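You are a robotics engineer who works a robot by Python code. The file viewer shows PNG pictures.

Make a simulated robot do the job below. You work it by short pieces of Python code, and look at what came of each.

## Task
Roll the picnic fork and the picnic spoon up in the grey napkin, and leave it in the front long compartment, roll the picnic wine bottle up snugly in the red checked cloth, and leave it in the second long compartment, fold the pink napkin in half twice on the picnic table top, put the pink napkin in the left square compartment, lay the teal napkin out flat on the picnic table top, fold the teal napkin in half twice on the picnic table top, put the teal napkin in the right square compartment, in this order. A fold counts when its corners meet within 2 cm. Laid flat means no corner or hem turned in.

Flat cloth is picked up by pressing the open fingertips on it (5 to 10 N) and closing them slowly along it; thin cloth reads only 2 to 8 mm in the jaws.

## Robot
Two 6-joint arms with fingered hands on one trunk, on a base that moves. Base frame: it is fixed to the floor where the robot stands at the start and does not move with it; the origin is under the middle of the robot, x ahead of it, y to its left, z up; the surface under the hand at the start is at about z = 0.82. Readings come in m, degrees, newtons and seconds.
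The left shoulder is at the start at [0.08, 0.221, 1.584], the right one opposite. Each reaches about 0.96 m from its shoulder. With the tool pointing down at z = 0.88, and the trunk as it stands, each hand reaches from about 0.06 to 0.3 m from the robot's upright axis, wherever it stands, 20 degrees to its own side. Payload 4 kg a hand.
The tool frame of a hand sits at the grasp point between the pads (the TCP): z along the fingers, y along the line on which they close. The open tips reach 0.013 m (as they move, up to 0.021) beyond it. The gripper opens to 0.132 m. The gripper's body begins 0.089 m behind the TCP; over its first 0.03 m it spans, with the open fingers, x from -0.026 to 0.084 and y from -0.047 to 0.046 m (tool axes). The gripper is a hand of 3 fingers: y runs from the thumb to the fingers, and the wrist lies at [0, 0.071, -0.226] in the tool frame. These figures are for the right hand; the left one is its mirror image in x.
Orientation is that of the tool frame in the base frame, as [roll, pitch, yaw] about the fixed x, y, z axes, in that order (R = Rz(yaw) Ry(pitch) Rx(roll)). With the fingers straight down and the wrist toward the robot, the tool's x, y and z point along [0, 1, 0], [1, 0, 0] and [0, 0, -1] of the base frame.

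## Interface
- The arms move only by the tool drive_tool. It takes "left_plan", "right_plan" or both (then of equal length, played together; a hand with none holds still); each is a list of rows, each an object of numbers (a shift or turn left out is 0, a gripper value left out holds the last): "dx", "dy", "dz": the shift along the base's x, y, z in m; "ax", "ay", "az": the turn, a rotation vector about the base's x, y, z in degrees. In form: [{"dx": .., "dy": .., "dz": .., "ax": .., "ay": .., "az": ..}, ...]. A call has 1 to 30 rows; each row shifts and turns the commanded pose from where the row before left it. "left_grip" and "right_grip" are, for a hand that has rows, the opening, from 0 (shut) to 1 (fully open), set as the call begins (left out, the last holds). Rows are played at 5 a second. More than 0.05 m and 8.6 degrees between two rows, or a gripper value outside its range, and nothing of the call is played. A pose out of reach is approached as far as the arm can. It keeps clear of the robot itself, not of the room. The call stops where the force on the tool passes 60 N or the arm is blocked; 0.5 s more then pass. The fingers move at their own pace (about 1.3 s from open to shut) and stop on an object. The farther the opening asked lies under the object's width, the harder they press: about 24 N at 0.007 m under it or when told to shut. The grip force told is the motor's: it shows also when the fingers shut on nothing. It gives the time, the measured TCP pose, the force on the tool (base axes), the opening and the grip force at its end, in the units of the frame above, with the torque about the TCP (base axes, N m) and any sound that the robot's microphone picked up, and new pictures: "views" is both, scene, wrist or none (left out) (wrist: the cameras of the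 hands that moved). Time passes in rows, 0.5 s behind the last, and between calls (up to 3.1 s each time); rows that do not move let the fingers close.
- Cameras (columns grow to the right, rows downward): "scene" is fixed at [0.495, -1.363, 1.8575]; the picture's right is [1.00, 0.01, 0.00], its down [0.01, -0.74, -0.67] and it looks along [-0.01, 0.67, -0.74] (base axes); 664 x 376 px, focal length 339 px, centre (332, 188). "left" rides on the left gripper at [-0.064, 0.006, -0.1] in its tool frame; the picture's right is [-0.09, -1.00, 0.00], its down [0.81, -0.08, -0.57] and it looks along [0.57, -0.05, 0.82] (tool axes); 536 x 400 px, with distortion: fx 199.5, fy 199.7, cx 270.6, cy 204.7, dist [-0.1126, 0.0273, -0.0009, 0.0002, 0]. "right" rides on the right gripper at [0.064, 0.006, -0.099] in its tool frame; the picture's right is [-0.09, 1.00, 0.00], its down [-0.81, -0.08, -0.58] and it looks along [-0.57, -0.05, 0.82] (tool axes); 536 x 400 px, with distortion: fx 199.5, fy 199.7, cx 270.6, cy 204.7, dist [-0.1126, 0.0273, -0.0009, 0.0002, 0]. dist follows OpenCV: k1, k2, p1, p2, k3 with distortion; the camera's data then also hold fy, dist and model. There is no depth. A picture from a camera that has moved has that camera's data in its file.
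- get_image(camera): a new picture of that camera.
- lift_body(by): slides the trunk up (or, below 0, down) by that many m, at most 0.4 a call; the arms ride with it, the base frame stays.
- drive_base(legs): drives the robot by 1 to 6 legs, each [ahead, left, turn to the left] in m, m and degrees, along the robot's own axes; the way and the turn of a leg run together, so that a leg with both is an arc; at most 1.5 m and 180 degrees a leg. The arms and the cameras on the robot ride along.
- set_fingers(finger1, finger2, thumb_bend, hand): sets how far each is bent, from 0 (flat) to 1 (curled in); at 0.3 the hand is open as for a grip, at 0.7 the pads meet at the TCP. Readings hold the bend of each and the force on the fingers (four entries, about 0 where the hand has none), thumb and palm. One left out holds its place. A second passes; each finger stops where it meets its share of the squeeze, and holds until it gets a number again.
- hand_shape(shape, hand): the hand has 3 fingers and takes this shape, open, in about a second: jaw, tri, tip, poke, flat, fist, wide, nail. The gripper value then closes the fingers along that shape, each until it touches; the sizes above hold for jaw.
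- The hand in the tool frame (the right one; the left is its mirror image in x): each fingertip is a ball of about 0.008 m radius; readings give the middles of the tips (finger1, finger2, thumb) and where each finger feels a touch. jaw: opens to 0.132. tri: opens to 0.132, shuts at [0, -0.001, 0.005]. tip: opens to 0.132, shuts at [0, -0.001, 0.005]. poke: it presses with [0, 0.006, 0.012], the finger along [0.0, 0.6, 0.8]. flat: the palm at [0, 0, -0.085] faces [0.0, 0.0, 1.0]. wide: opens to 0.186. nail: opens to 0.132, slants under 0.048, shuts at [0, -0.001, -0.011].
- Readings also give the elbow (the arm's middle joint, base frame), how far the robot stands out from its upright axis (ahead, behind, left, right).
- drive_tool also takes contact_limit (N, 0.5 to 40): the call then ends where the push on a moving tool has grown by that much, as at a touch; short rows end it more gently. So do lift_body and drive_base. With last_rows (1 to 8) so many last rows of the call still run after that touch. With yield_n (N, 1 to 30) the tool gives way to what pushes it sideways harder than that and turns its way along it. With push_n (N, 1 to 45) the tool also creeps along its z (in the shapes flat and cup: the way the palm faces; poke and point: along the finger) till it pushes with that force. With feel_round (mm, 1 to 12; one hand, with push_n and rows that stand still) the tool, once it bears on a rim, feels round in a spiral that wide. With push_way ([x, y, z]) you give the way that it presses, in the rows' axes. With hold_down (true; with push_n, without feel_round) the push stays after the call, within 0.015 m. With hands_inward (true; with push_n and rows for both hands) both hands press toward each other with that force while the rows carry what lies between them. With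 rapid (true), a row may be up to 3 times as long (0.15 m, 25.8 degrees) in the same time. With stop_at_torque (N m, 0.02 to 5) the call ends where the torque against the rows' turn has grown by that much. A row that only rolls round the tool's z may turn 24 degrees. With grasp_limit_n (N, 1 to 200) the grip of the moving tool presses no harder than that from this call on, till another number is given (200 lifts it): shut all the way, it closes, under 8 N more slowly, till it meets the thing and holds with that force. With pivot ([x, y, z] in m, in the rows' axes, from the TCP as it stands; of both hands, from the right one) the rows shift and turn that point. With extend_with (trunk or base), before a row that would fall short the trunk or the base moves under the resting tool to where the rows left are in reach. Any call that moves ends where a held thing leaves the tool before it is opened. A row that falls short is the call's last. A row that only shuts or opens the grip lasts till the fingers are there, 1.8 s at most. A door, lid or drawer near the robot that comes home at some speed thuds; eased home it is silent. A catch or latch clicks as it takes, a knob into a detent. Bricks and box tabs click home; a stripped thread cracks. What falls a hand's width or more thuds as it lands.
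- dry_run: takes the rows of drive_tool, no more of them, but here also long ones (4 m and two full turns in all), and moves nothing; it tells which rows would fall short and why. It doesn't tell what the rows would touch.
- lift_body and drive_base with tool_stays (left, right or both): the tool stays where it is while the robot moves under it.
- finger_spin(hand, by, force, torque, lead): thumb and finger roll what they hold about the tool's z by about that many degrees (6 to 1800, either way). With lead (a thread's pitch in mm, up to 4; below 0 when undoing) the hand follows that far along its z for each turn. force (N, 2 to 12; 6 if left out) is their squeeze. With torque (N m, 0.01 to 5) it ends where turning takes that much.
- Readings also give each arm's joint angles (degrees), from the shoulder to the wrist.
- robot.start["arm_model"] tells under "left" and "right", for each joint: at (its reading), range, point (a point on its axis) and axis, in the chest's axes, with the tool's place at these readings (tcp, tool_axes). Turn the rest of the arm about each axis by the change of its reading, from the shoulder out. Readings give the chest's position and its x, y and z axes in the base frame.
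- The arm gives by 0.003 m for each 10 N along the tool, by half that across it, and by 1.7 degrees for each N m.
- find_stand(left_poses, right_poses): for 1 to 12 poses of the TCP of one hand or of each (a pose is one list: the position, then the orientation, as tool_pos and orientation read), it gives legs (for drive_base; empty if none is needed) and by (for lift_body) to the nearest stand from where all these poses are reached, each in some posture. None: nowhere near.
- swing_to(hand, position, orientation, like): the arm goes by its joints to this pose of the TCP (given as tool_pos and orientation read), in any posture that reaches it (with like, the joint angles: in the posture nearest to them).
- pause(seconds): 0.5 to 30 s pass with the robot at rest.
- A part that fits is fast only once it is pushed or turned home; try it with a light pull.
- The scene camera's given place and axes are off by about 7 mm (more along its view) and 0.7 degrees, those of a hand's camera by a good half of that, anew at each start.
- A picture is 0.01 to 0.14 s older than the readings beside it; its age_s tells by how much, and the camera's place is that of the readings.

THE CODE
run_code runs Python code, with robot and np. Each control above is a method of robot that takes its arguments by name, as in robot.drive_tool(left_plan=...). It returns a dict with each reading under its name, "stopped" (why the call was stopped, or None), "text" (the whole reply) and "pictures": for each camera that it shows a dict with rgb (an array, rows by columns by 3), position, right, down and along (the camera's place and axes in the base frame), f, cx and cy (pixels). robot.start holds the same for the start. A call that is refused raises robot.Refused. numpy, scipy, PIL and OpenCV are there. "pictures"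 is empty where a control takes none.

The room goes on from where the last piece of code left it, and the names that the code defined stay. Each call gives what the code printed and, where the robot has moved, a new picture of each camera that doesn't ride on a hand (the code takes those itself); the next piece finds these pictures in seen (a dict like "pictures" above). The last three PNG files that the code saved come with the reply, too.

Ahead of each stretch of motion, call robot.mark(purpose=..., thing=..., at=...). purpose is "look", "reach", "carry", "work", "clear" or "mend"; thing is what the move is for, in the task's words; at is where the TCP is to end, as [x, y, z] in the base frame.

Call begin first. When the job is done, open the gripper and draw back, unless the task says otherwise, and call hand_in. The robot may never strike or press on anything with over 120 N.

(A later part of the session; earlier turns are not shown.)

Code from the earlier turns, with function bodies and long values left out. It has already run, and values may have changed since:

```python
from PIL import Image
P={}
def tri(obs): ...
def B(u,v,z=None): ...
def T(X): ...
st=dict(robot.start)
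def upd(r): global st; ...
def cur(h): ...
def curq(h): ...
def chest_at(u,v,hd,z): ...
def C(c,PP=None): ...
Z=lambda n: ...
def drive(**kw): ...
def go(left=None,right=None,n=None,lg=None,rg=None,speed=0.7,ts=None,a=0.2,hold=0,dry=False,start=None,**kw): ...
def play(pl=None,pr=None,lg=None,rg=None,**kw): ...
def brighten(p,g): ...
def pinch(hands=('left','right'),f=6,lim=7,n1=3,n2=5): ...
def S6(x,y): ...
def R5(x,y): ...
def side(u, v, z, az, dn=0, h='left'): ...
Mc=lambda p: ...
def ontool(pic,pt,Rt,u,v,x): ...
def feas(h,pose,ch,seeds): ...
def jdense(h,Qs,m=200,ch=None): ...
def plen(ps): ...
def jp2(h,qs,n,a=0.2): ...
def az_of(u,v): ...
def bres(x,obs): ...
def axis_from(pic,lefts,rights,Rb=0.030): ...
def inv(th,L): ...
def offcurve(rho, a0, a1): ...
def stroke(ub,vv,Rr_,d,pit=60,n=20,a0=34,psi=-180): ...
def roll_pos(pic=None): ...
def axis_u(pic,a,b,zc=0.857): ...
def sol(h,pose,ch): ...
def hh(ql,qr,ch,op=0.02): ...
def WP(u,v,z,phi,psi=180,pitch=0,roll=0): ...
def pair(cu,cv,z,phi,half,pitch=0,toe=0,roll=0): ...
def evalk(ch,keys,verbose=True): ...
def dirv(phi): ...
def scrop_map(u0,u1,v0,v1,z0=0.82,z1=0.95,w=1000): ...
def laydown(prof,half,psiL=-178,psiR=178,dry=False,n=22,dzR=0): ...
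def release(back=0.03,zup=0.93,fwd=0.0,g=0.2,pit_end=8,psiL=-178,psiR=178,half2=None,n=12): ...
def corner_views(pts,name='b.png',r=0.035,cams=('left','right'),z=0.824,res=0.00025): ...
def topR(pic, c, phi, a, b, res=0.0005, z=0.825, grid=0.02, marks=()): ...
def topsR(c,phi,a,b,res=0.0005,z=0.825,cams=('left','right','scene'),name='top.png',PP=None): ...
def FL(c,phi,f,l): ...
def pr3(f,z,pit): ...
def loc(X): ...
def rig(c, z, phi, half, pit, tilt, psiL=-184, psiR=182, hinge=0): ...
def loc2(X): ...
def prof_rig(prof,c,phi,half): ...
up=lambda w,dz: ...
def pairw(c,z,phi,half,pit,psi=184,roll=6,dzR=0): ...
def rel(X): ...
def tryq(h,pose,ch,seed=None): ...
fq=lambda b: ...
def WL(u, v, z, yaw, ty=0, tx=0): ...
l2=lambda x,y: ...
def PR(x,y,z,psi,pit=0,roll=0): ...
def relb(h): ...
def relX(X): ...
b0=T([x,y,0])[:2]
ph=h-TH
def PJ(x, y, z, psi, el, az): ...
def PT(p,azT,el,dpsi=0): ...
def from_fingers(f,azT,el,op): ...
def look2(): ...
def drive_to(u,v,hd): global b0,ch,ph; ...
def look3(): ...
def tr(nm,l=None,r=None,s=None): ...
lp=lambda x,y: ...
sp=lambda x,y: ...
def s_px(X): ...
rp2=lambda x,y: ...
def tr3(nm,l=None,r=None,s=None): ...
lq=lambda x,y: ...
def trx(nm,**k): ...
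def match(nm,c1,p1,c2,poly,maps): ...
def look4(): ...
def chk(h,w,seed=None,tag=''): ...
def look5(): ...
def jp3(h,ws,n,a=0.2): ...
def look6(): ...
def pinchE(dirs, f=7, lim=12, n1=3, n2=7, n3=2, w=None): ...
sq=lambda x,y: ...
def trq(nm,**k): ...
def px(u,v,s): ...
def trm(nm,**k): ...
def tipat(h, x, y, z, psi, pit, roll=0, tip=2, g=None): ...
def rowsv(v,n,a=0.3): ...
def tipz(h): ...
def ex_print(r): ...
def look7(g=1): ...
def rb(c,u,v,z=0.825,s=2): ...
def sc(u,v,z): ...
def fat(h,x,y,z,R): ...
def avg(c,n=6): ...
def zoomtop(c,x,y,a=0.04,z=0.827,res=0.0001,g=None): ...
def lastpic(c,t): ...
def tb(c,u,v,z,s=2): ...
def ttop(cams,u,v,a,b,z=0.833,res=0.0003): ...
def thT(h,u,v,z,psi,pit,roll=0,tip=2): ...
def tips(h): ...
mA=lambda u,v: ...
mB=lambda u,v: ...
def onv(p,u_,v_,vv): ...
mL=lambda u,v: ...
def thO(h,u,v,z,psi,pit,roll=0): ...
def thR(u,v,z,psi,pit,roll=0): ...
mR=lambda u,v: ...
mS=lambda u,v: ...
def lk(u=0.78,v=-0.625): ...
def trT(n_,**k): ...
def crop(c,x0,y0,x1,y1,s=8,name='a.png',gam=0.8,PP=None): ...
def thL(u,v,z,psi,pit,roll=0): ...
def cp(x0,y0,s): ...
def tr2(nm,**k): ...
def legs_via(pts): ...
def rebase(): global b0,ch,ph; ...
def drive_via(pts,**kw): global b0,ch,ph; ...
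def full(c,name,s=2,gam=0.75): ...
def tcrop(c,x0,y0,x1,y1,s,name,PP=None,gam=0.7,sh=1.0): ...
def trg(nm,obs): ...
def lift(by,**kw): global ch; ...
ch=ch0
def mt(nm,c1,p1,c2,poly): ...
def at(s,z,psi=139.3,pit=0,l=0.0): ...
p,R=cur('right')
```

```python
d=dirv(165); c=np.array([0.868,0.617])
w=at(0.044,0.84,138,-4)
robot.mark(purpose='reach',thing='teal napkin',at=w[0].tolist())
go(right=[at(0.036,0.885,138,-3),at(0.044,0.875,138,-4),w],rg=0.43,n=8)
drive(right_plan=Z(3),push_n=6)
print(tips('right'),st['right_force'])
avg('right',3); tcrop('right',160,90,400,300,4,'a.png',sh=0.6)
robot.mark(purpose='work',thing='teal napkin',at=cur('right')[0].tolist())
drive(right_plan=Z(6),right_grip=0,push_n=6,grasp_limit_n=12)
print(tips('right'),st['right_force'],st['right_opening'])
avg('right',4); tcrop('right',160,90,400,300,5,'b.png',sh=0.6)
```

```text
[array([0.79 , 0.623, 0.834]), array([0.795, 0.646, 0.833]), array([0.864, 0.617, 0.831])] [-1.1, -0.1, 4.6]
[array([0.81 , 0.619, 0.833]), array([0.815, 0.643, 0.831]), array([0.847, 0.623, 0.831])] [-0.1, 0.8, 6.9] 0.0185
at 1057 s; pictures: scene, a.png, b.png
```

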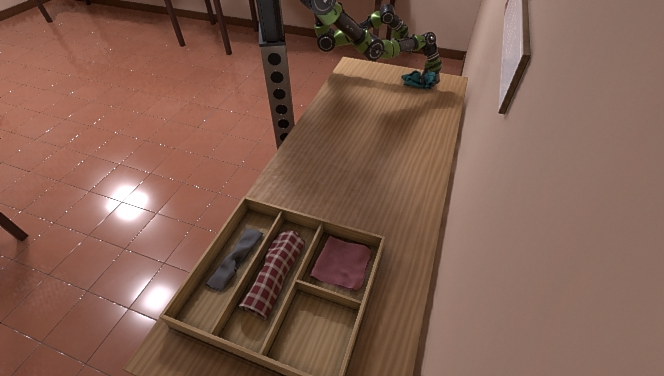

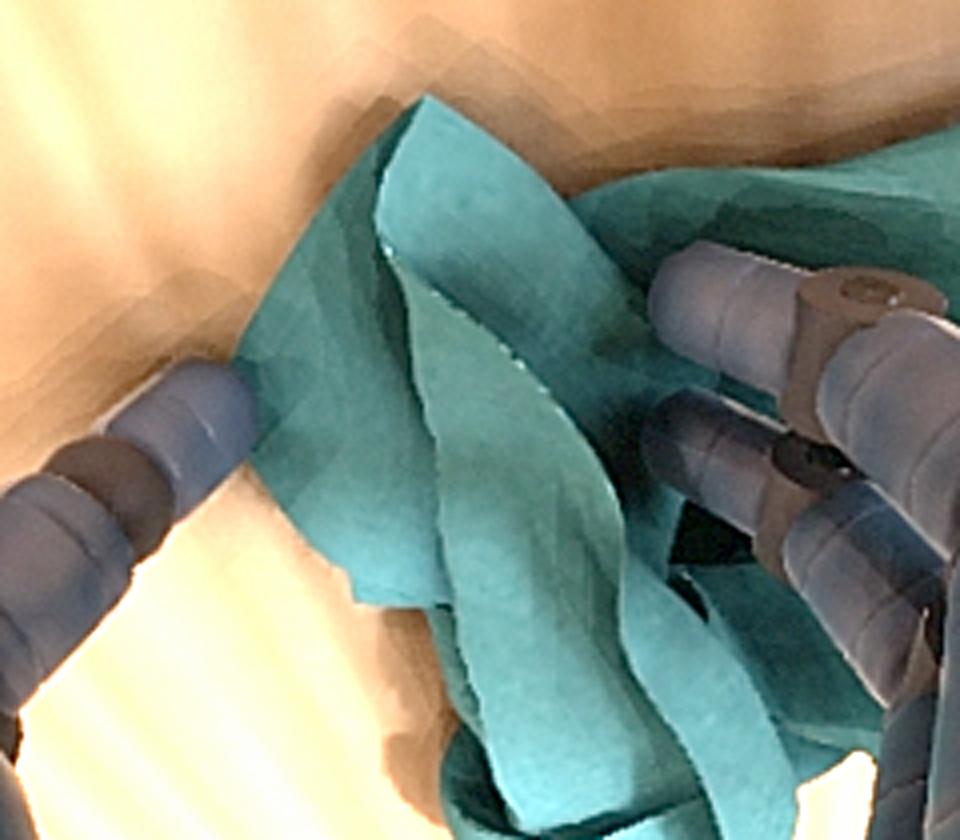

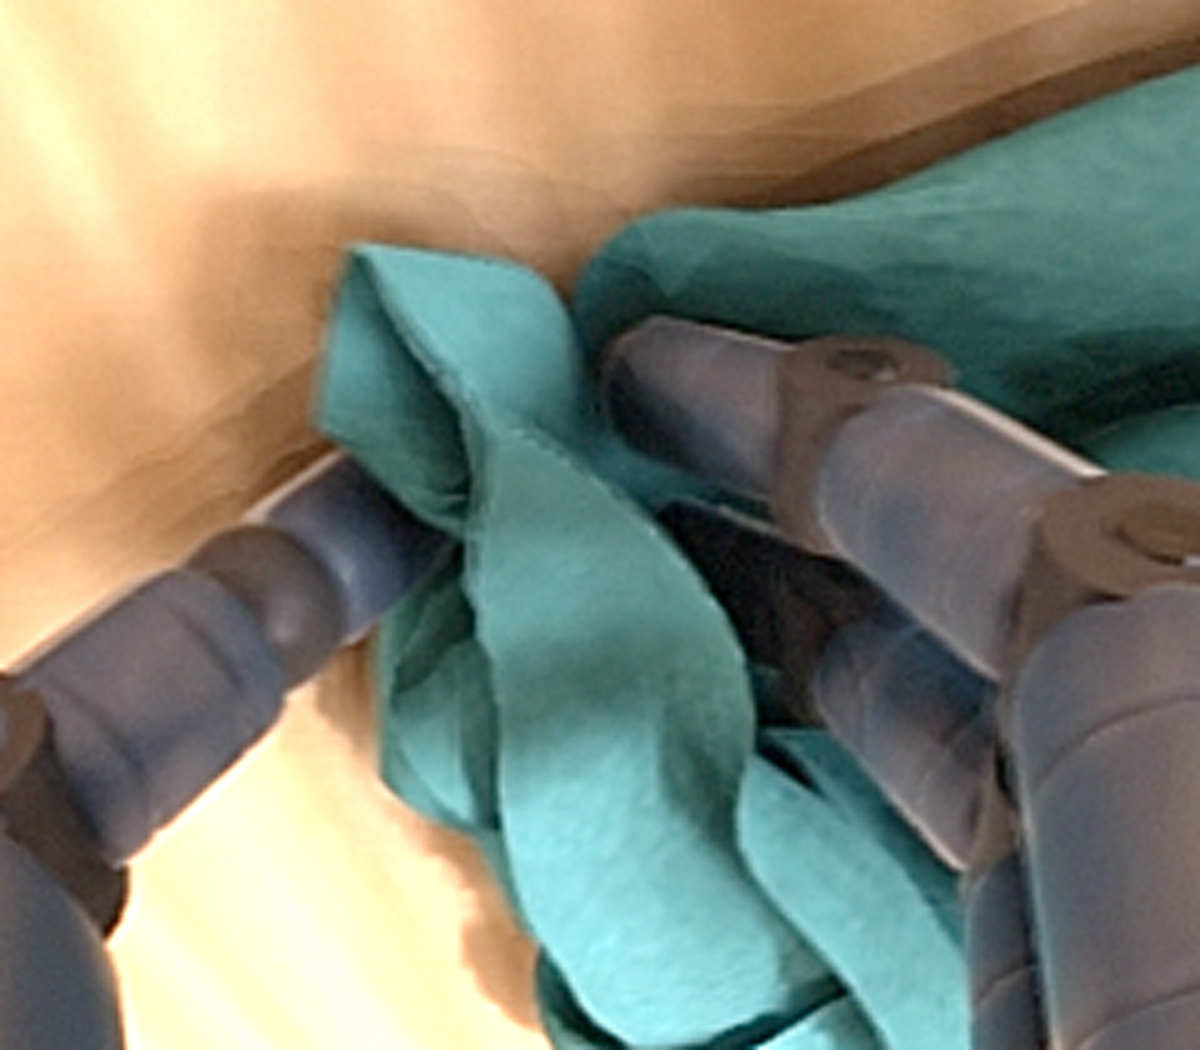

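```python
chH=chest_at(b0[0],b0[1],ph,1.53)
wr=PR(0.53,-0.07,1.29,172,10); wl=PJ(0.50,0.22,1.00,-170,62,-80)
print(evalk(chH,[(wl,wr)]))
robot.mark(purpose='carry',thing='teal napkin',at=wr[0].tolist())
lift(0.15)
print(relb('right'),relb('left'),st['right_opening'])
go(left=[wl],right=[PR(0.63,-0.07,1.14,152,3),wr],lg=0.35,n=14)
print(relb('right'),relb('left'),st['right_opening'],st['right_force'])
avg('left',4); avg('right',4); full('left','a.png'); full('right','b.png')
```

```text
[30, -2, 91, 66, -67, -172] X0.100 [-25, 25, 129, -25, -107, -164] hh 0.256
False
[ 0.688 -0.058  0.981] [0.566 0.121 1.09 ] 0.0001
left n 14 ik err 0.0976 margin 0.0 maxdq 7.1 end [  30.   -2.   92.   66.  -68. -172.]
Traceback (most recent call last):
  File "code438", line 7, in <module>
    go(left=[wl],right=[PR(0.63,-0.07,1.14,152,3),wr],lg=0.35,n=14)
    ~~^^^^^^^^^^^^^^^^^^^^^^^^^^^^^^^^^^^^^^^^^^^^^^^^^^^^^^^^^^^^^
  File "code22", line 23, in go
    if bad:raise RuntimeError('not in reach by my model')
           ^^^^^^^^^^^^^^^^^^^^^^^^^^^^^^^^^^^^^^^^^^^^^^
RuntimeError: not in reach by my model
at 1060 s; pictures: scene
```

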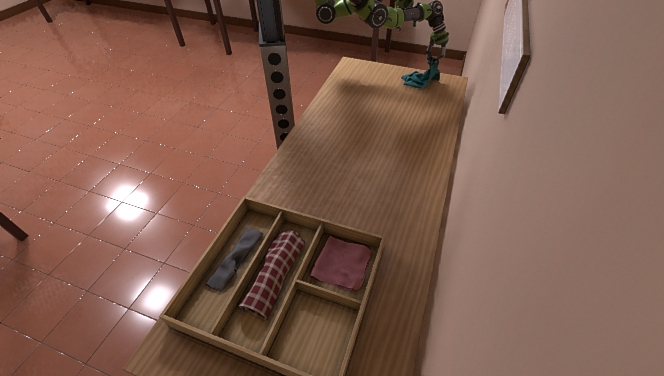

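```python
avg('left',6); avg('right',6); avg('scene',8); full('left','a.png'); full('right','b.png'); crop('scene',390,30,460,100,12,'c.png'); print(st['right_finger forces'],st['right_grip_force'],st['right_fingertips'])
```

```text
[0.0, 0.0, 0.0, 0.0, 0.0, 0.0] 12.8 [[0.012, 0.0039, 0.0059], [-0.0114, 0.0096, 0.0049], [-0.0006, -0.0102, 0.0042]]
at 1060 s; pictures: a.png, b.png, c.png
```

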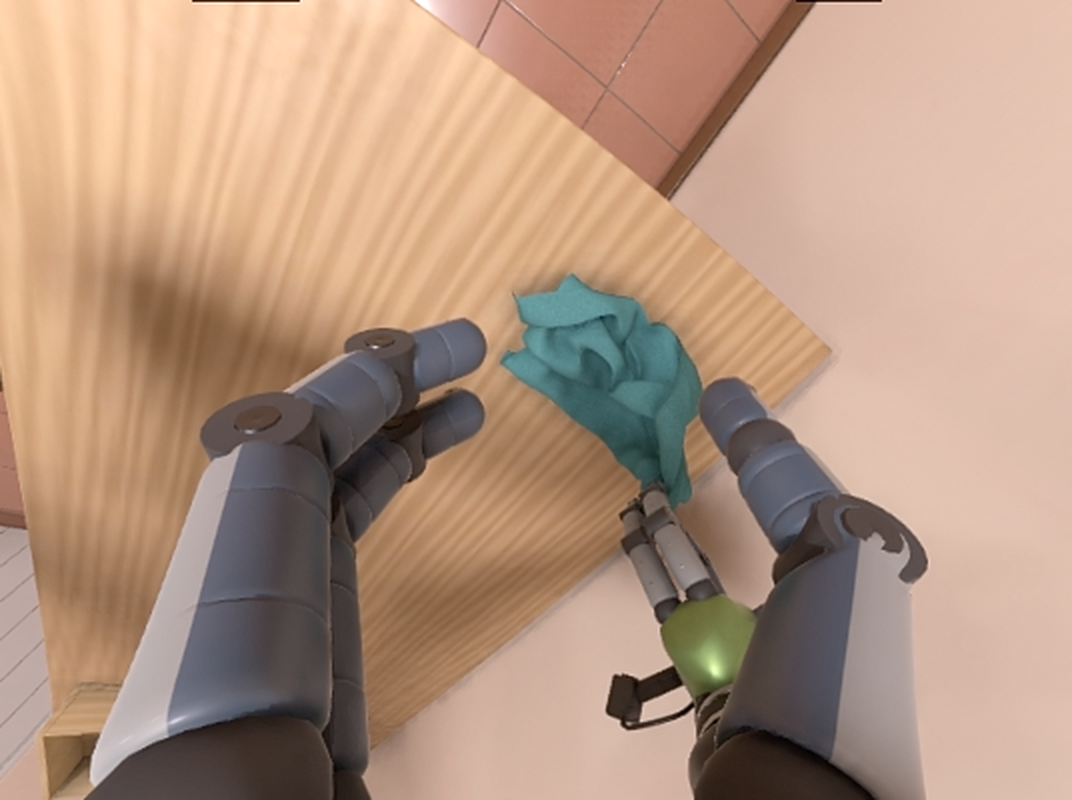

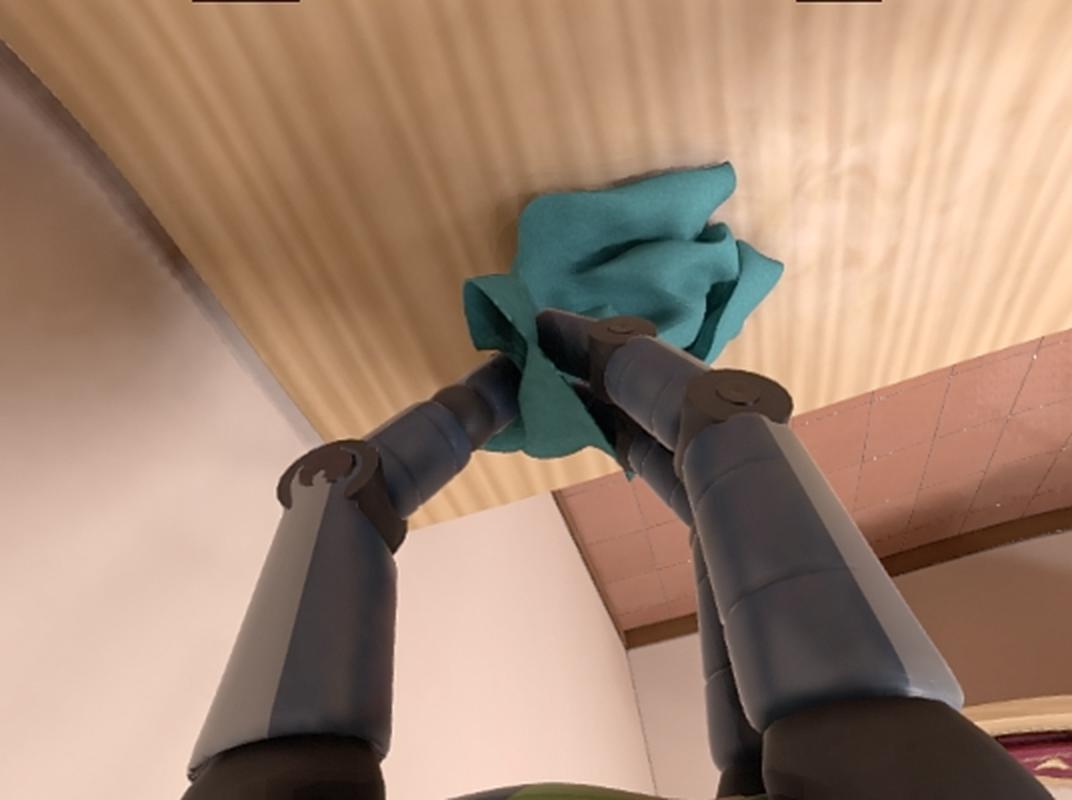

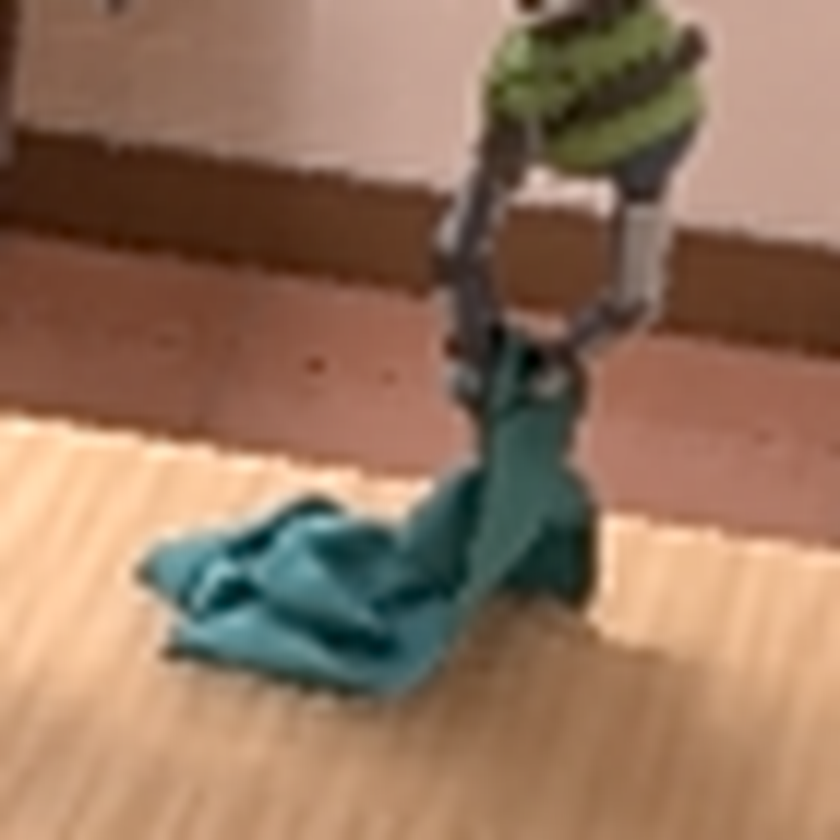

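```python
wr=PR(0.53,-0.15,1.29,172,10)
for y in (0.12,0.06,0.0,-0.08):
    for z in (0.92,1.0):
        for el,az in ((62,-80),(55,-60)):
            print(y,z,el,az,end=' '); evalk(ch,[(PJ(0.48,y,z,-170,el,az),wr)])
```

```text
0.12 0.92 62 -80      [15, -8, 85, 69, -49, -172] X0.130 [-13, 23, 134, -16, -108, -170] hh 0.292
0.12 0.92 55 -60      [3, -18, 98, 60, -22, -172] X0.130 [-13, 23, 134, -16, -108, -170] hh 0.299
0.12 1.0 62 -80      [15, -11, 100, 64, -54, -172] X0.066 [-13, 23, 134, -16, -108, -170] hh 0.296
0.12 1.0 55 -60      [7, -20, 109, 56, -31, -172] X0.092 [-13, 23, 134, -16, -108, -170] hh 0.276
0.06 0.92 62 -80      [3, -10, 87, 69, -38, -172] X0.104 [-13, 23, 134, -16, -108, -170] hh 0.286
0.06 0.92 55 -60      [-10, -18, 95, 53, -9, -172] X0.068 [-13, 23, 134, -16, -108, -170] hh 0.260
0.06 1.0 62 -80      [4, -13, 101, 61, -44, -172] X0.034 [-13, 23, 134, -16, -108, -170] hh 0.259
0.06 1.0 55 -60      [-6, -21, 108, 48, -19, -172] X0.032 [-13, 23, 134, -16, -108, -170] hh 0.247
0.0 0.92 62 -80      [-8, -9, 86, 67, -28, -172] X0.074 [-13, 23, 134, -16, -108, -170] hh 0.254
0.0 0.92 55 -60      [-19, -15, 89, -70, 2, -58] [-13, 23, 134, -16, -108, -170] hh 0.234
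0.0 1.0 62 -80      [-7, -12, 100, 54, -34, -169] [-13, 23, 134, -16, -108, -170] hh 0.224
0.0 1.0 55 -60      [-19, -19, 106, 10, -13, -138] [-13, 23, 134, -16, -108, -170] hh 0.204
-0.08 0.92 62 -80      [-22, -6, 81, 63, -15, -172] X0.024 [-13, 23, 134, -16, -108, -170] hh 0.218
-0.08 0.92 55 -60      [-34, -10, 85, -88, -12, -35] [-13, 23, 134, -16, -108, -170] hh 0.167
-0.08 1.0 62 -80      [-22, -9, 97, 35, -24, -147] [-13, 23, 134, -16, -108, -170] hh 0.180
-0.08 1.0 55 -60      [-34, -13, 101, -42, -18, -83] [-13, 23, 134, -16, -108, -170] hh 0.130
at 1060 s; pictures: none, as the robot has not moved
```

```python
for psi in (-150,-130,-110,-90):
    for y,z in ((0.10,0.98),):
        for el,az in ((55,-80),(65,-70),(70,-50)):
            print(psi,y,z,el,az,end=' '); evalk(ch,[(PJ(0.48,y,z,psi,el,az),wr)])
```

```text
-150 0.1 0.98 55 -80      [7, -11, 103, 36, -52, -150] [-13, 23, 134, -16, -108, -170] hh 0.292
-150 0.1 0.98 65 -70      [9, -16, 100, 56, -38, -165] [-13, 23, 134, -16, -108, -170] hh 0.294
-150 0.1 0.98 70 -50      [0, -23, 98, -59, 11, -54] [-13, 23, 134, -16, -108, -170] hh 0.289
-130 0.1 0.98 55 -80      [4, -10, 104, 23, -63, -124] [-13, 23, 134, -16, -108, -170] hh 0.289
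-130 0.1 0.98 65 -70      [7, -15, 103, 36, -46, -132] [-13, 23, 134, -16, -108, -170] hh 0.291
-130 0.1 0.98 70 -50      [-2, -24, 102, 24, -11, -121] [-13, 23, 134, -16, -108, -170] hh 0.282
-110 0.1 0.98 55 -80      [3, -7, 104, 16, -76, -105] [-13, 23, 134, -16, -108, -170] hh 0.283
-110 0.1 0.98 65 -70      [6, -13, 104, 26, -60, -109] [-13, 23, 134, -16, -108, -170] hh 0.292
-110 0.1 0.98 70 -50      [-2, -23, 106, 10, -28, -92] [-13, 23, 134, -16, -108, -170] hh 0.277
-90 0.1 0.98 55 -80      [3, -3, 101, 14, -90, -89] [-13, 23, 134, -16, -108, -170] hh 0.280
-90 0.1 0.98 65 -70      [6, -10, 103, 23, -74, -92] [-13, 23, 134, -16, -108, -170] hh 0.292
-90 0.1 0.98 70 -50      [-1, -21, 107, 12, -44, -79] [-13, 23, 134, -16, -108, -170] hh 0.280
at 1060 s; pictures: none, as the robot has not moved
```

```python
wl=PJ(0.48,0.10,0.98,-145,55,-80)
robot.mark(purpose='carry',thing='teal napkin',at=wr[0].tolist())
go(left=[PJ(0.52,0.15,1.06,-165,25,-80),wl],right=[PR(0.63,-0.10,1.15,152,3),wr],lg=0.35,n=15)
print(relb('right'),relb('left'),st['right_opening'],st['right_force'])
avg('left',4); avg('right',4); full('left','a.png'); full('right','b.png')
```

```text
[ 0.53  -0.149  1.292] [0.478 0.099 0.98 ] 0.0001 [-0.1, -0.3, -0.5]
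at 1064 s; pictures: scene, a.png, b.png
```

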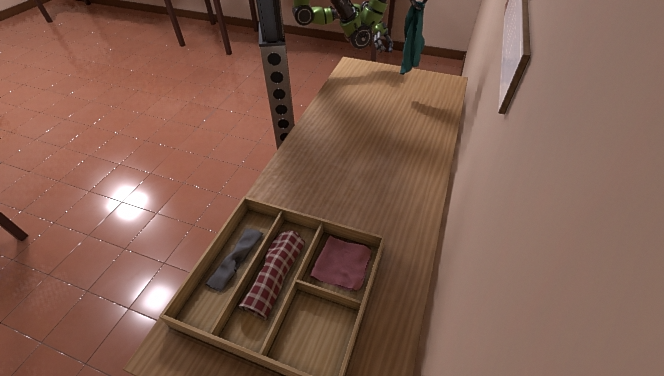

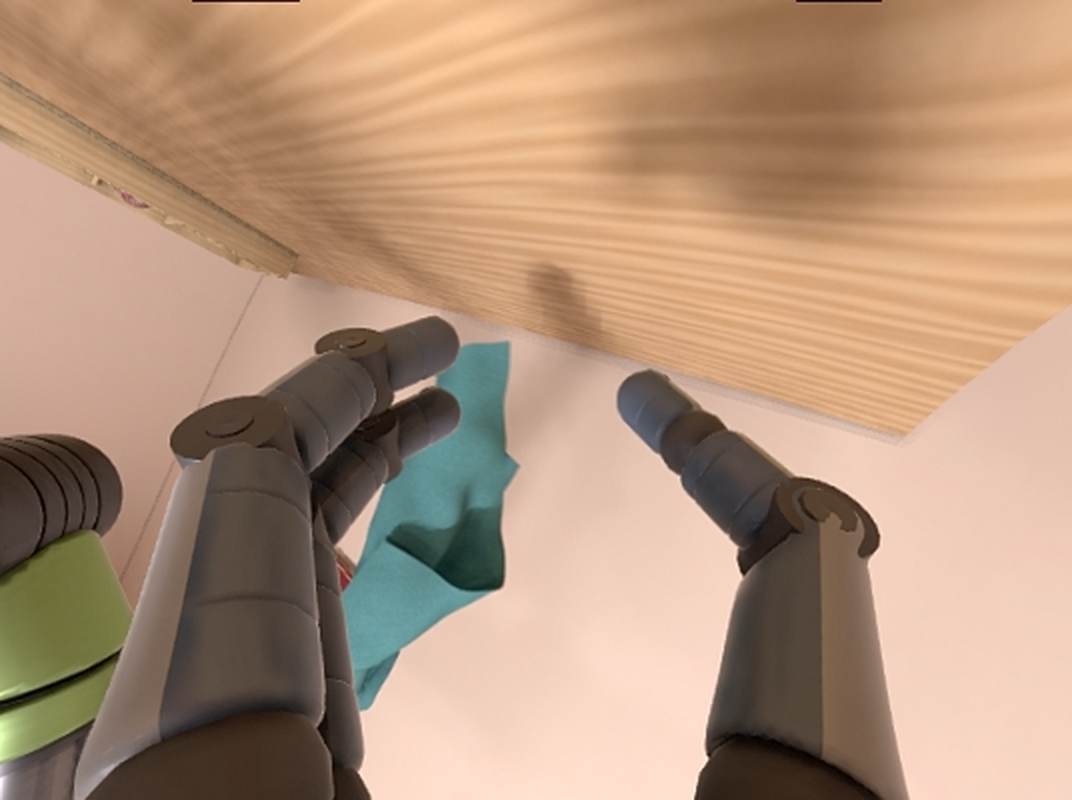

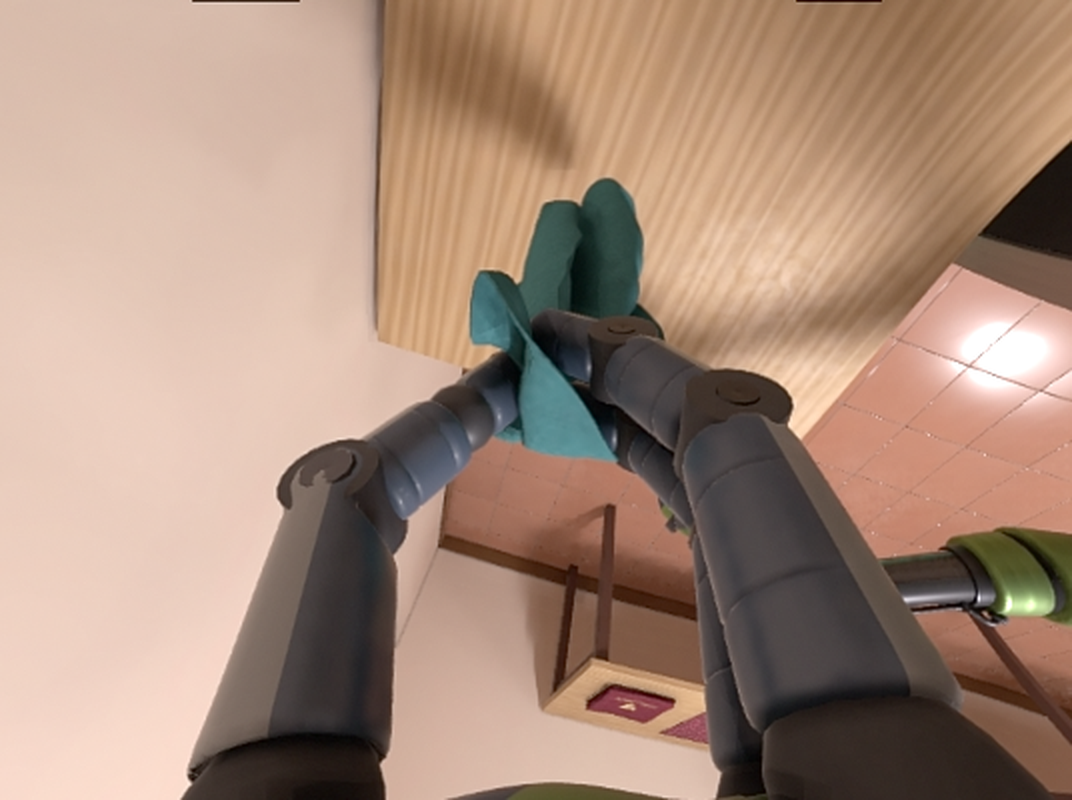

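```python
robot.mark(purpose='carry',thing='teal napkin',at=B(0.64,-0.12,1.29).tolist())
drive_via([(0.155,-0.38,45)])
upd(robot.pause(seconds=0.7))
for c in ('left','right','scene'): avg(c,10)
PT1={c:dict(P[c]) for c in ('left','right','scene')}
print(relb('right'),relb('left'))
def flip(name): Image.open(name).rotate(180).save(name)
tcrop('left',150,150,300,370,5,'a.png',sh=0.6); flip('a.png')
tcrop('right',215,70,345,250,5,'b.png',sh=0.6)
m=(P['scene']['f32'][...,1]>1.3*P['scene']['f32'][...,0])&(P['scene']['f32'][...,2]>1.3*P['scene']['f32'][...,0]); ys,xs=np.nonzero(m); print(xs.min(),xs.max(),ys.min(),ys.max())
sx,sy=int(np.median(xs))-35,max(0,int(np.percentile(ys,1))-10)
tcrop('scene',sx,sy,sx+70,sy+110,9,'c.png',sh=0.6); print(sx,sy)
```

```text
base [ 0.158 -0.377] 45.7
[ 0.529 -0.15   1.291] [0.481 0.096 0.981]
345 366 61 138
320 53
at 1071 s; pictures: scene, a.png, b.png, c.png
```

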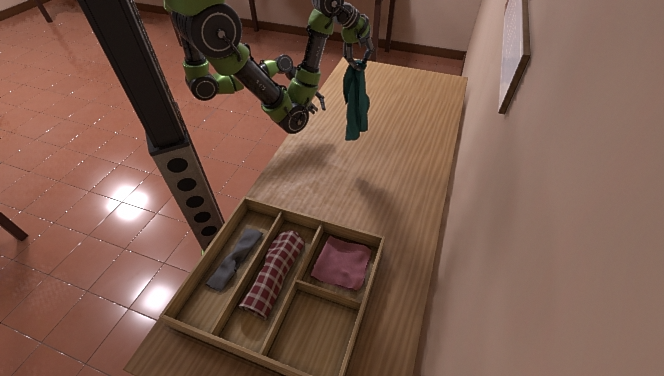

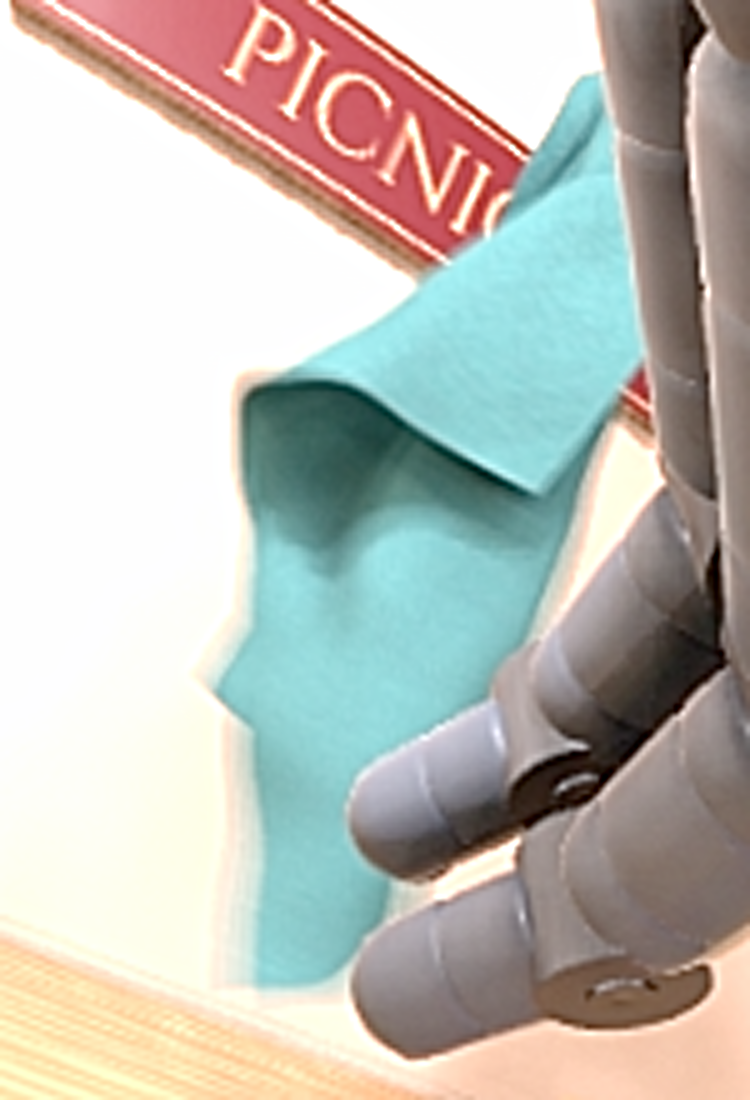

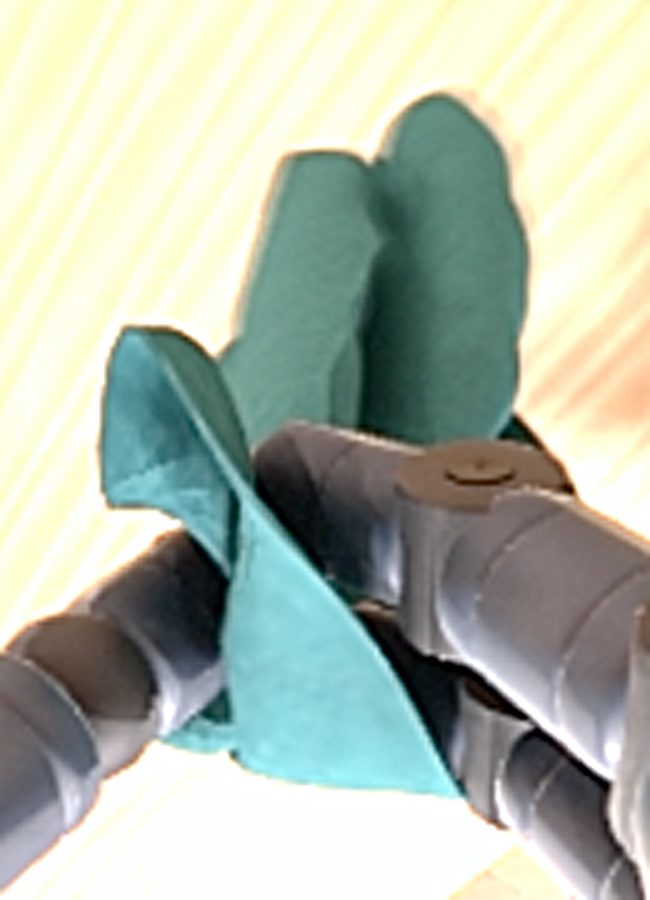

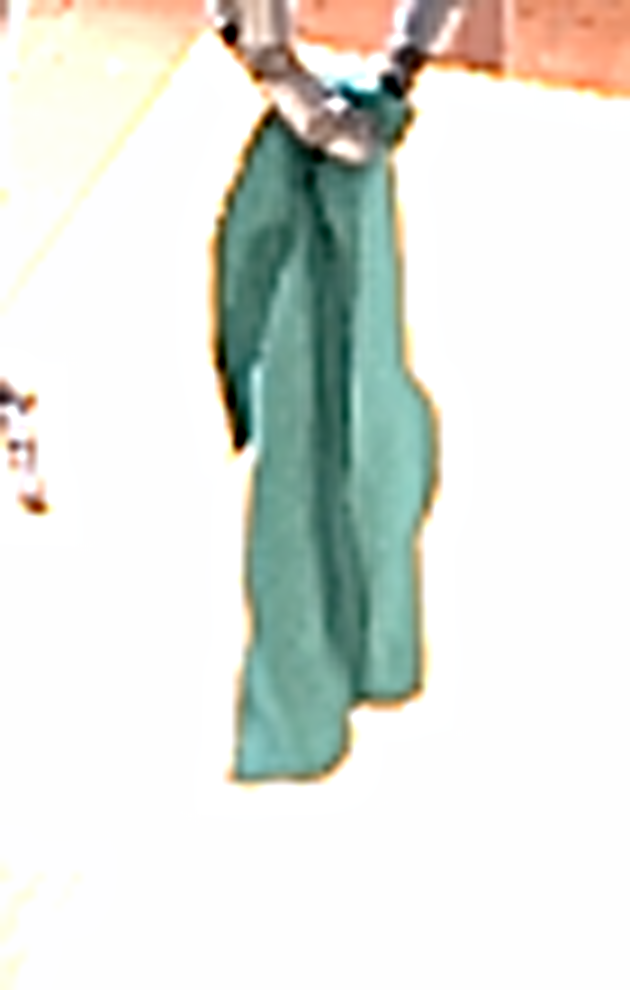

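```python
for c in ('left','right','scene'): avg(c,12)
PT1={c:dict(P[c]) for c in ('left','right','scene')}
tcrop('left',150,150,300,370,5,'a.png',sh=0.6,gam=1.0); flip('a.png')
crop('scene',330,55,385,150,11,'c.png',gam=0.6)
print(st['t'])
```

```text
1068.4
at 1071 s; pictures: a.png, c.png
```

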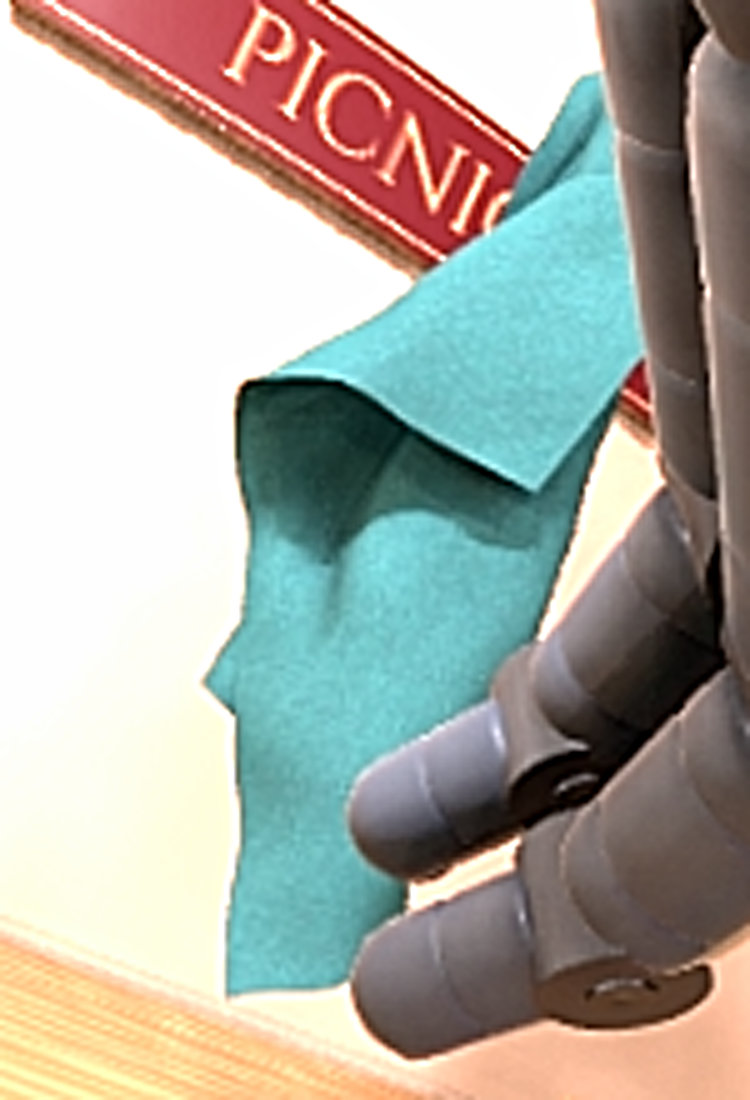

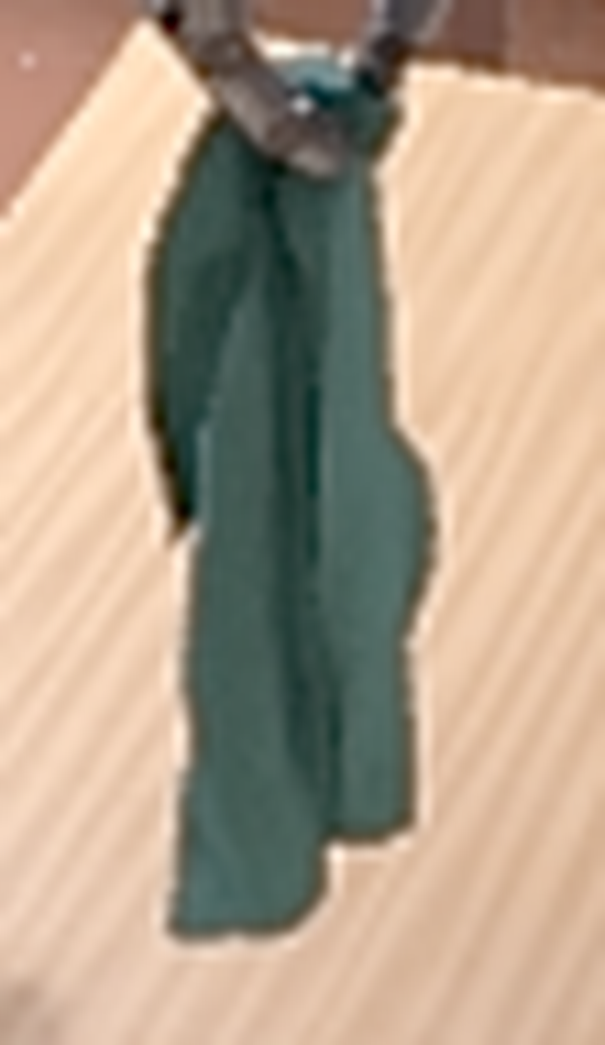

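```python
def cpf(x0,y0,x1,y1,s): return lambda x,y:(x1-x/s-0.5,y1-y/s-0.5)
Lf_=cpf(150,150,300,370,5); Sd=cp(330,55,11); cL=C('left'); cS=C('scene')
trg('D1',[(cL,*Lf_(537,492)),(cS,*Sd(175,547))])
trg('low',[(cL,*Lf_(228,997)),(cS,*Sd(170,937))])
trg('low?',[(cL,*Lf_(228,997)),(cS,*Sd(410,830))])
trg('D2',[(cL,*Lf_(203,682)),(cS,*Sd(410,830))])
trg('D2?',[(cL,*Lf_(203,682)),(cS,*Sd(435,530))])
def mt(nm,c1,p1,c2,poly):
    poly=np.array(poly,float); s=np.linspace(0,len(poly)-1,200); q=np.c_[np.interp(s,range(len(poly)),poly[:,0]),np.interp(s,range(len(poly)),poly[:,1])]
    best=min(((np.sum(tri([(c1,*p1),(c2,*x)])[1]),i) for i,x in enumerate(q)))
    r=tri([(c1,*p1),(c2,*q[best[1]])]); print(nm,'T',np.round(T(r[0]),3),'rel',relX(r[0]),round(best[0],4),'s',round(s[best[1]],2)); return r[0]
mt('flare',cL,Lf_(240,388),cS,[Sd(390,420),Sd(425,470),Sd(437,540),Sd(410,640)])
mt('hemup',cL,Lf_(640,355),cS,[Sd(175,547),Sd(148,400),Sd(145,280),Sd(205,130)])
print('cam',relX(np.array(cL['position'])),relX(np.array(cS['position'])))
```

```text
D1 [ 0.585 -0.086  1.116] rel [ 0.507 -0.103  1.116] [0.003 0.003]
low [ 0.583 -0.065  0.932] rel [ 0.52  -0.086  0.932] [0.003 0.003]
low? [ 0.646 -0.059  0.951] rel [ 0.568 -0.127  0.951] [0.041 0.041]
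D2 [ 0.672 -0.052  1.012] rel [ 0.592 -0.141  1.012] [0.015 0.015]
D2? [ 0.65  -0.012  1.051] rel [ 0.605 -0.098  1.051] [0.037 0.037]
flare T [ 0.647 -0.002  1.117] rel [ 0.61  -0.089  1.117] 0.0001 s 0.71
hemup T [ 0.582 -0.099  1.168] rel [ 0.495 -0.11   1.168] 0.0001 s 0.72
cam [0.428 0.201 0.99 ] [-0.011 -1.061  1.859]
at 1071 s; pictures: none, as the robot has not moved
```

```python
wr=cur('right')
for az in (5,-10,-25):
    for el in (90,100,75):
        print(az,el,end=' '); evalk(ch,[(PJ(0.525,-0.10,1.138,-90+az,el,az),wr)])
        print('   pre',end=' '); evalk(ch,[(PJ(0.44,-0.10,1.138,-90+az,el,az),wr)])
```

```text
5 90      [-61, 14, 76, -90, -106, 0] [-13, 23, 134, -16, -108, -170] hh -0.053
   pre      [-71, 8, 83, -91, -115, -2] X0.008 [-13, 23, 134, -16, -108, -170] hh -0.060
5 100      [-61, 15, 67, -96, -107, 12] [-13, 23, 134, -16, -108, -170] hh -0.018
   pre      [-71, 9, 75, -96, -115, 8] X0.011 [-13, 23, 134, -16, -108, -170] hh -0.026
5 75      [-60, 14, 85, -81, -108, -16] [-13, 23, 134, -16, -108, -170] hh -0.075
   pre      [-70, 9, 93, -83, -115, -17] X0.018 [-13, 23, 134, -16, -108, -170] hh -0.102
-10 90      [-59, 4, 88, -90, -89, -3] [-13, 23, 134, -16, -108, -170] hh -0.048
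   pre      [-71, -1, 95, -90, -101, -4] [-13, 23, 134, -16, -108, -170] hh -0.039
-10 100      [-59, 6, 80, -97, -90, 11] [-13, 23, 134, -16, -108, -170] hh -0.015
   pre      [-70, 0, 87, -97, -101, 8] [-13, 23, 134, -16, -108, -170] hh -0.011
-10 75      [-58, 5, 97, -79, -92, -22] [-13, 23, 134, -16, -108, -170] hh -0.071
   pre      [-70, 0, 103, -81, -103, -21] [-13, 23, 134, -16, -108, -170] hh -0.069
-25 90      [-54, -4, 97, -88, -69, -4] [-13, 23, 134, -16, -108, -170] hh -0.003
   pre      [-67, -10, 103, -89, -82, -4] [-13, 23, 134, -16, -108, -170] hh 0.003
-25 100      [-54, -2, 89, -99, -70, 12] [-13, 23, 134, -16, -108, -170] hh 0.020
   pre      [-66, -9, 96, -98, -82, 11] [-13, 23, 134, -16, -108, -170] hh 0.023
-25 75      [-54, -2, 105, -73, -73, -28] [-13, 23, 134, -16, -108, -170] hh -0.019
   pre      [-66, -9, 112, -77, -85, -25] [-13, 23, 134, -16, -108, -170] hh -0.018
at 1071 s; pictures: none, as the robot has not moved
```

```python
for y in (-0.13,-0.06):
  for ps in (125,110):
    wr=PR(0.52,y,1.29,ps,5); rot=ps-172; a=np.radians(rot); Rm=np.array([[np.cos(a),-np.sin(a)],[np.sin(a),np.cos(a)]])
    D=np.array([0.52,y])+Rm@np.array([-0.023,0.047]); az=8+rot; dd=dirv(az)
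    for el in (90,105):
        q=D+0.02*dd; q0=D-0.07*dd
        print(y,ps,el,end=' '); evalk(ch,[(PJ(q[0],q[1],1.138,-90+az,el,az),wr)])
        print('      pre',end=' '); evalk(ch,[(PJ(q0[0],q0[1],1.13,-90+az,el,az),wr)])
print(np.round(curq('left')))
```

```text
-0.13 125 90      [-42, -6, 100, -86, -43, -5] [-22, 30, 123, -51, -115, -143] X0.058 hh 0.033
      pre      [-43, -20, 110, -89, -44, -1] [-22, 30, 123, -51, -115, -143] X0.058 hh 0.080
-0.13 125 105      [-42, -4, 88, 68, 47, -151] [-22, 30, 123, -51, -115, -143] X0.058 hh 0.068
      pre      [-43, -17, 98, 67, 49, -148] [-22, 30, 123, -51, -115, -143] X0.058 hh 0.100
-0.13 110 90      [-32, -6, 99, -79, -19, -12] [-22, 32, 120, -60, -115, -135] X0.095 hh 0.077
      pre      [-25, -18, 109, -85, -11, -5] [-22, 32, 120, -60, -115, -135] X0.095 hh 0.118
-0.13 110 105      [-33, -3, 87, 48, 26, -129] [-22, 32, 120, -60, -115, -135] X0.095 hh 0.106
      pre      [-26, -15, 97, 33, 24, -114] [-22, 32, 120, -60, -115, -135] X0.095 hh 0.123
-0.06 125 90      [-32, -13, 106, -85, -33, -6] [-30, 33, 117, -56, -115, -137] X0.068 hh 0.066
      pre      [-29, -26, 114, -93, -30, 3] [-30, 33, 117, -56, -115, -137] X0.068 hh 0.114
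-0.06 125 105      [-32, -10, 94, 63, 38, -144] [-30, 33, 117, -56, -115, -137] X0.068 hh 0.098
      pre      [-30, -23, 103, 56, 38, -136] [-30, 33, 117, -56, -115, -137] X0.068 hh 0.124
-0.06 110 90      [-22, -10, 104, -65, -8, -25] [-31, 35, 114, -63, -115, -129] X0.109 hh 0.110
      pre      [-10, -21, 111, 83, -4, -172] X0.008 [-31, 35, 114, -63, -115, -129] X0.109 hh 0.137
-0.06 110 105      [-22, -8, 92, 28, 20, -108] [-31, 35, 114, -63, -115, -129] X0.109 hh 0.137
      pre      [-11, -19, 99, -5, 21, -75] [-31, 35, 114, -63, -115, -129] X0.109 hh 0.147
[   6.  -11.  104.   32.  -55. -143.]
at 1071 s; pictures: none, as the robot has not moved
```

```python
for x,y,ps,el_r,az_r in ((0.56,-0.09,128,25,10),(0.56,-0.09,128,25,40),(0.58,-0.06,128,30,30)):
    wr=PJ(x,y,1.29,ps,el_r,az_r); rot=ps-172; a=np.radians(rot); Rm=np.array([[np.cos(a),-np.sin(a)],[np.sin(a),np.cos(a)]])
    D=np.array([x,y])+Rm@np.array([-0.023,0.047]); az=8+rot; dd=dirv(az)
    q=D+0.02*dd; q0=D-0.08*dd
    print(x,y,ps,end=' '); evalk(ch,[(PJ(q[0],q[1],1.138,-90+az,92,az),wr),(PJ(q0[0],q0[1],1.13,-90+az,92,az),wr)])
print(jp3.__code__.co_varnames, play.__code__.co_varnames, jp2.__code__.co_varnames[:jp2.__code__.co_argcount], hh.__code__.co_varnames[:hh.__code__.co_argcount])
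```

```text
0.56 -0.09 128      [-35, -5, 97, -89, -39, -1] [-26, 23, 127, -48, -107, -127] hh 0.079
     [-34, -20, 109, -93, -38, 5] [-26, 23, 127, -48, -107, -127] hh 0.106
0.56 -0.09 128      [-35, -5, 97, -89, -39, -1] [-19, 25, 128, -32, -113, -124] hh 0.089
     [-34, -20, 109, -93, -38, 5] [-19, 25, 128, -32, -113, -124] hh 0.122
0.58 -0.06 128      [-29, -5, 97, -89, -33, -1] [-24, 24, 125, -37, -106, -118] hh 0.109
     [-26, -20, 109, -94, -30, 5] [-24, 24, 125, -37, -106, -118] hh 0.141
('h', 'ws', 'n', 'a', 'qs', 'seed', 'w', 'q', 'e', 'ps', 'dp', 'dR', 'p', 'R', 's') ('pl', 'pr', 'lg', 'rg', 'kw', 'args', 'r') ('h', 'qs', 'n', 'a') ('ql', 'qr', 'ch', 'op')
at 1071 s; pictures: none, as the robot has not moved
```

```python
wr=PJ(0.58,-0.06,1.29,128,30,30); rot=-44; a=np.radians(rot); Rm=np.array([[np.cos(a),-np.sin(a)],[np.sin(a),np.cos(a)]])
D=np.array([0.58,-0.06])+Rm@np.array([-0.023,0.047]); az=8+rot; dd=dirv(az); q0=D-0.10*dd+0.02*dirv(az+90)
wl=PJ(q0[0],q0[1],1.13,-90+az,92,az); wm=PJ(0.485,0.085,1.08,-125,62,-55)
print(q0)
go(left=[wm,wl],right=[wr],n=14,dry=True)
evalk(ch,[(wm,wr),(wl,wr)])
```

```text
[0.527 0.065]
left n 14 ik err 0.0 margin 22.2 maxdq 24.1 end [-19. -22. 111. -97. -24.   8.]
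right n 14 ik err 0.0001 margin 3.3 maxdq 4.5 end [ -24.   25.  126.  -38. -106. -118.]
every row is in reach
     [-5, -21, 124, 4, -47, -99] [-24, 24, 125, -37, -106, -118] hh 0.191
     [-20, -22, 110, -97, -24, 8] [-24, 24, 125, -37, -106, -118] hh 0.158
at 1071 s; pictures: scene
```

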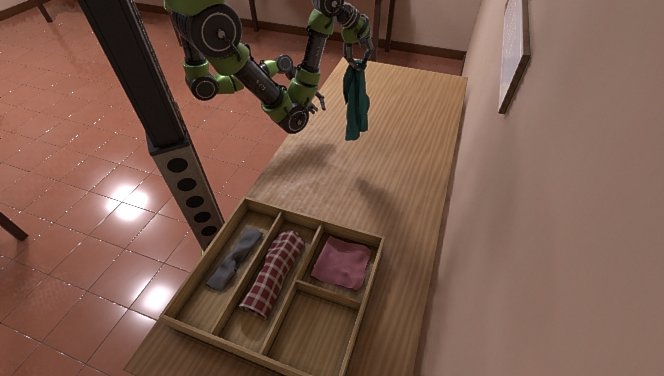

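```python
robot.mark(purpose='reach',thing='teal napkin',at=wl[0].tolist())
go(left=[wm,wl],right=[wr],n=18,lg=0.28)
for c in ('scene','right'): avg(c,6)
for c in ('left','right','scene'): avg(c,8)
PT2={c:dict(P[c]) for c in ('left','right','scene')}
full('left','a.png'); flip('a.png'); crop('scene',305,35,395,150,9,'c.png',gam=0.6); print(relb('left'),relb('right'))
```

```text
[0.524 0.066 1.128] [ 0.579 -0.062  1.291]
at 1075 s; pictures: scene, a.png, c.png
```

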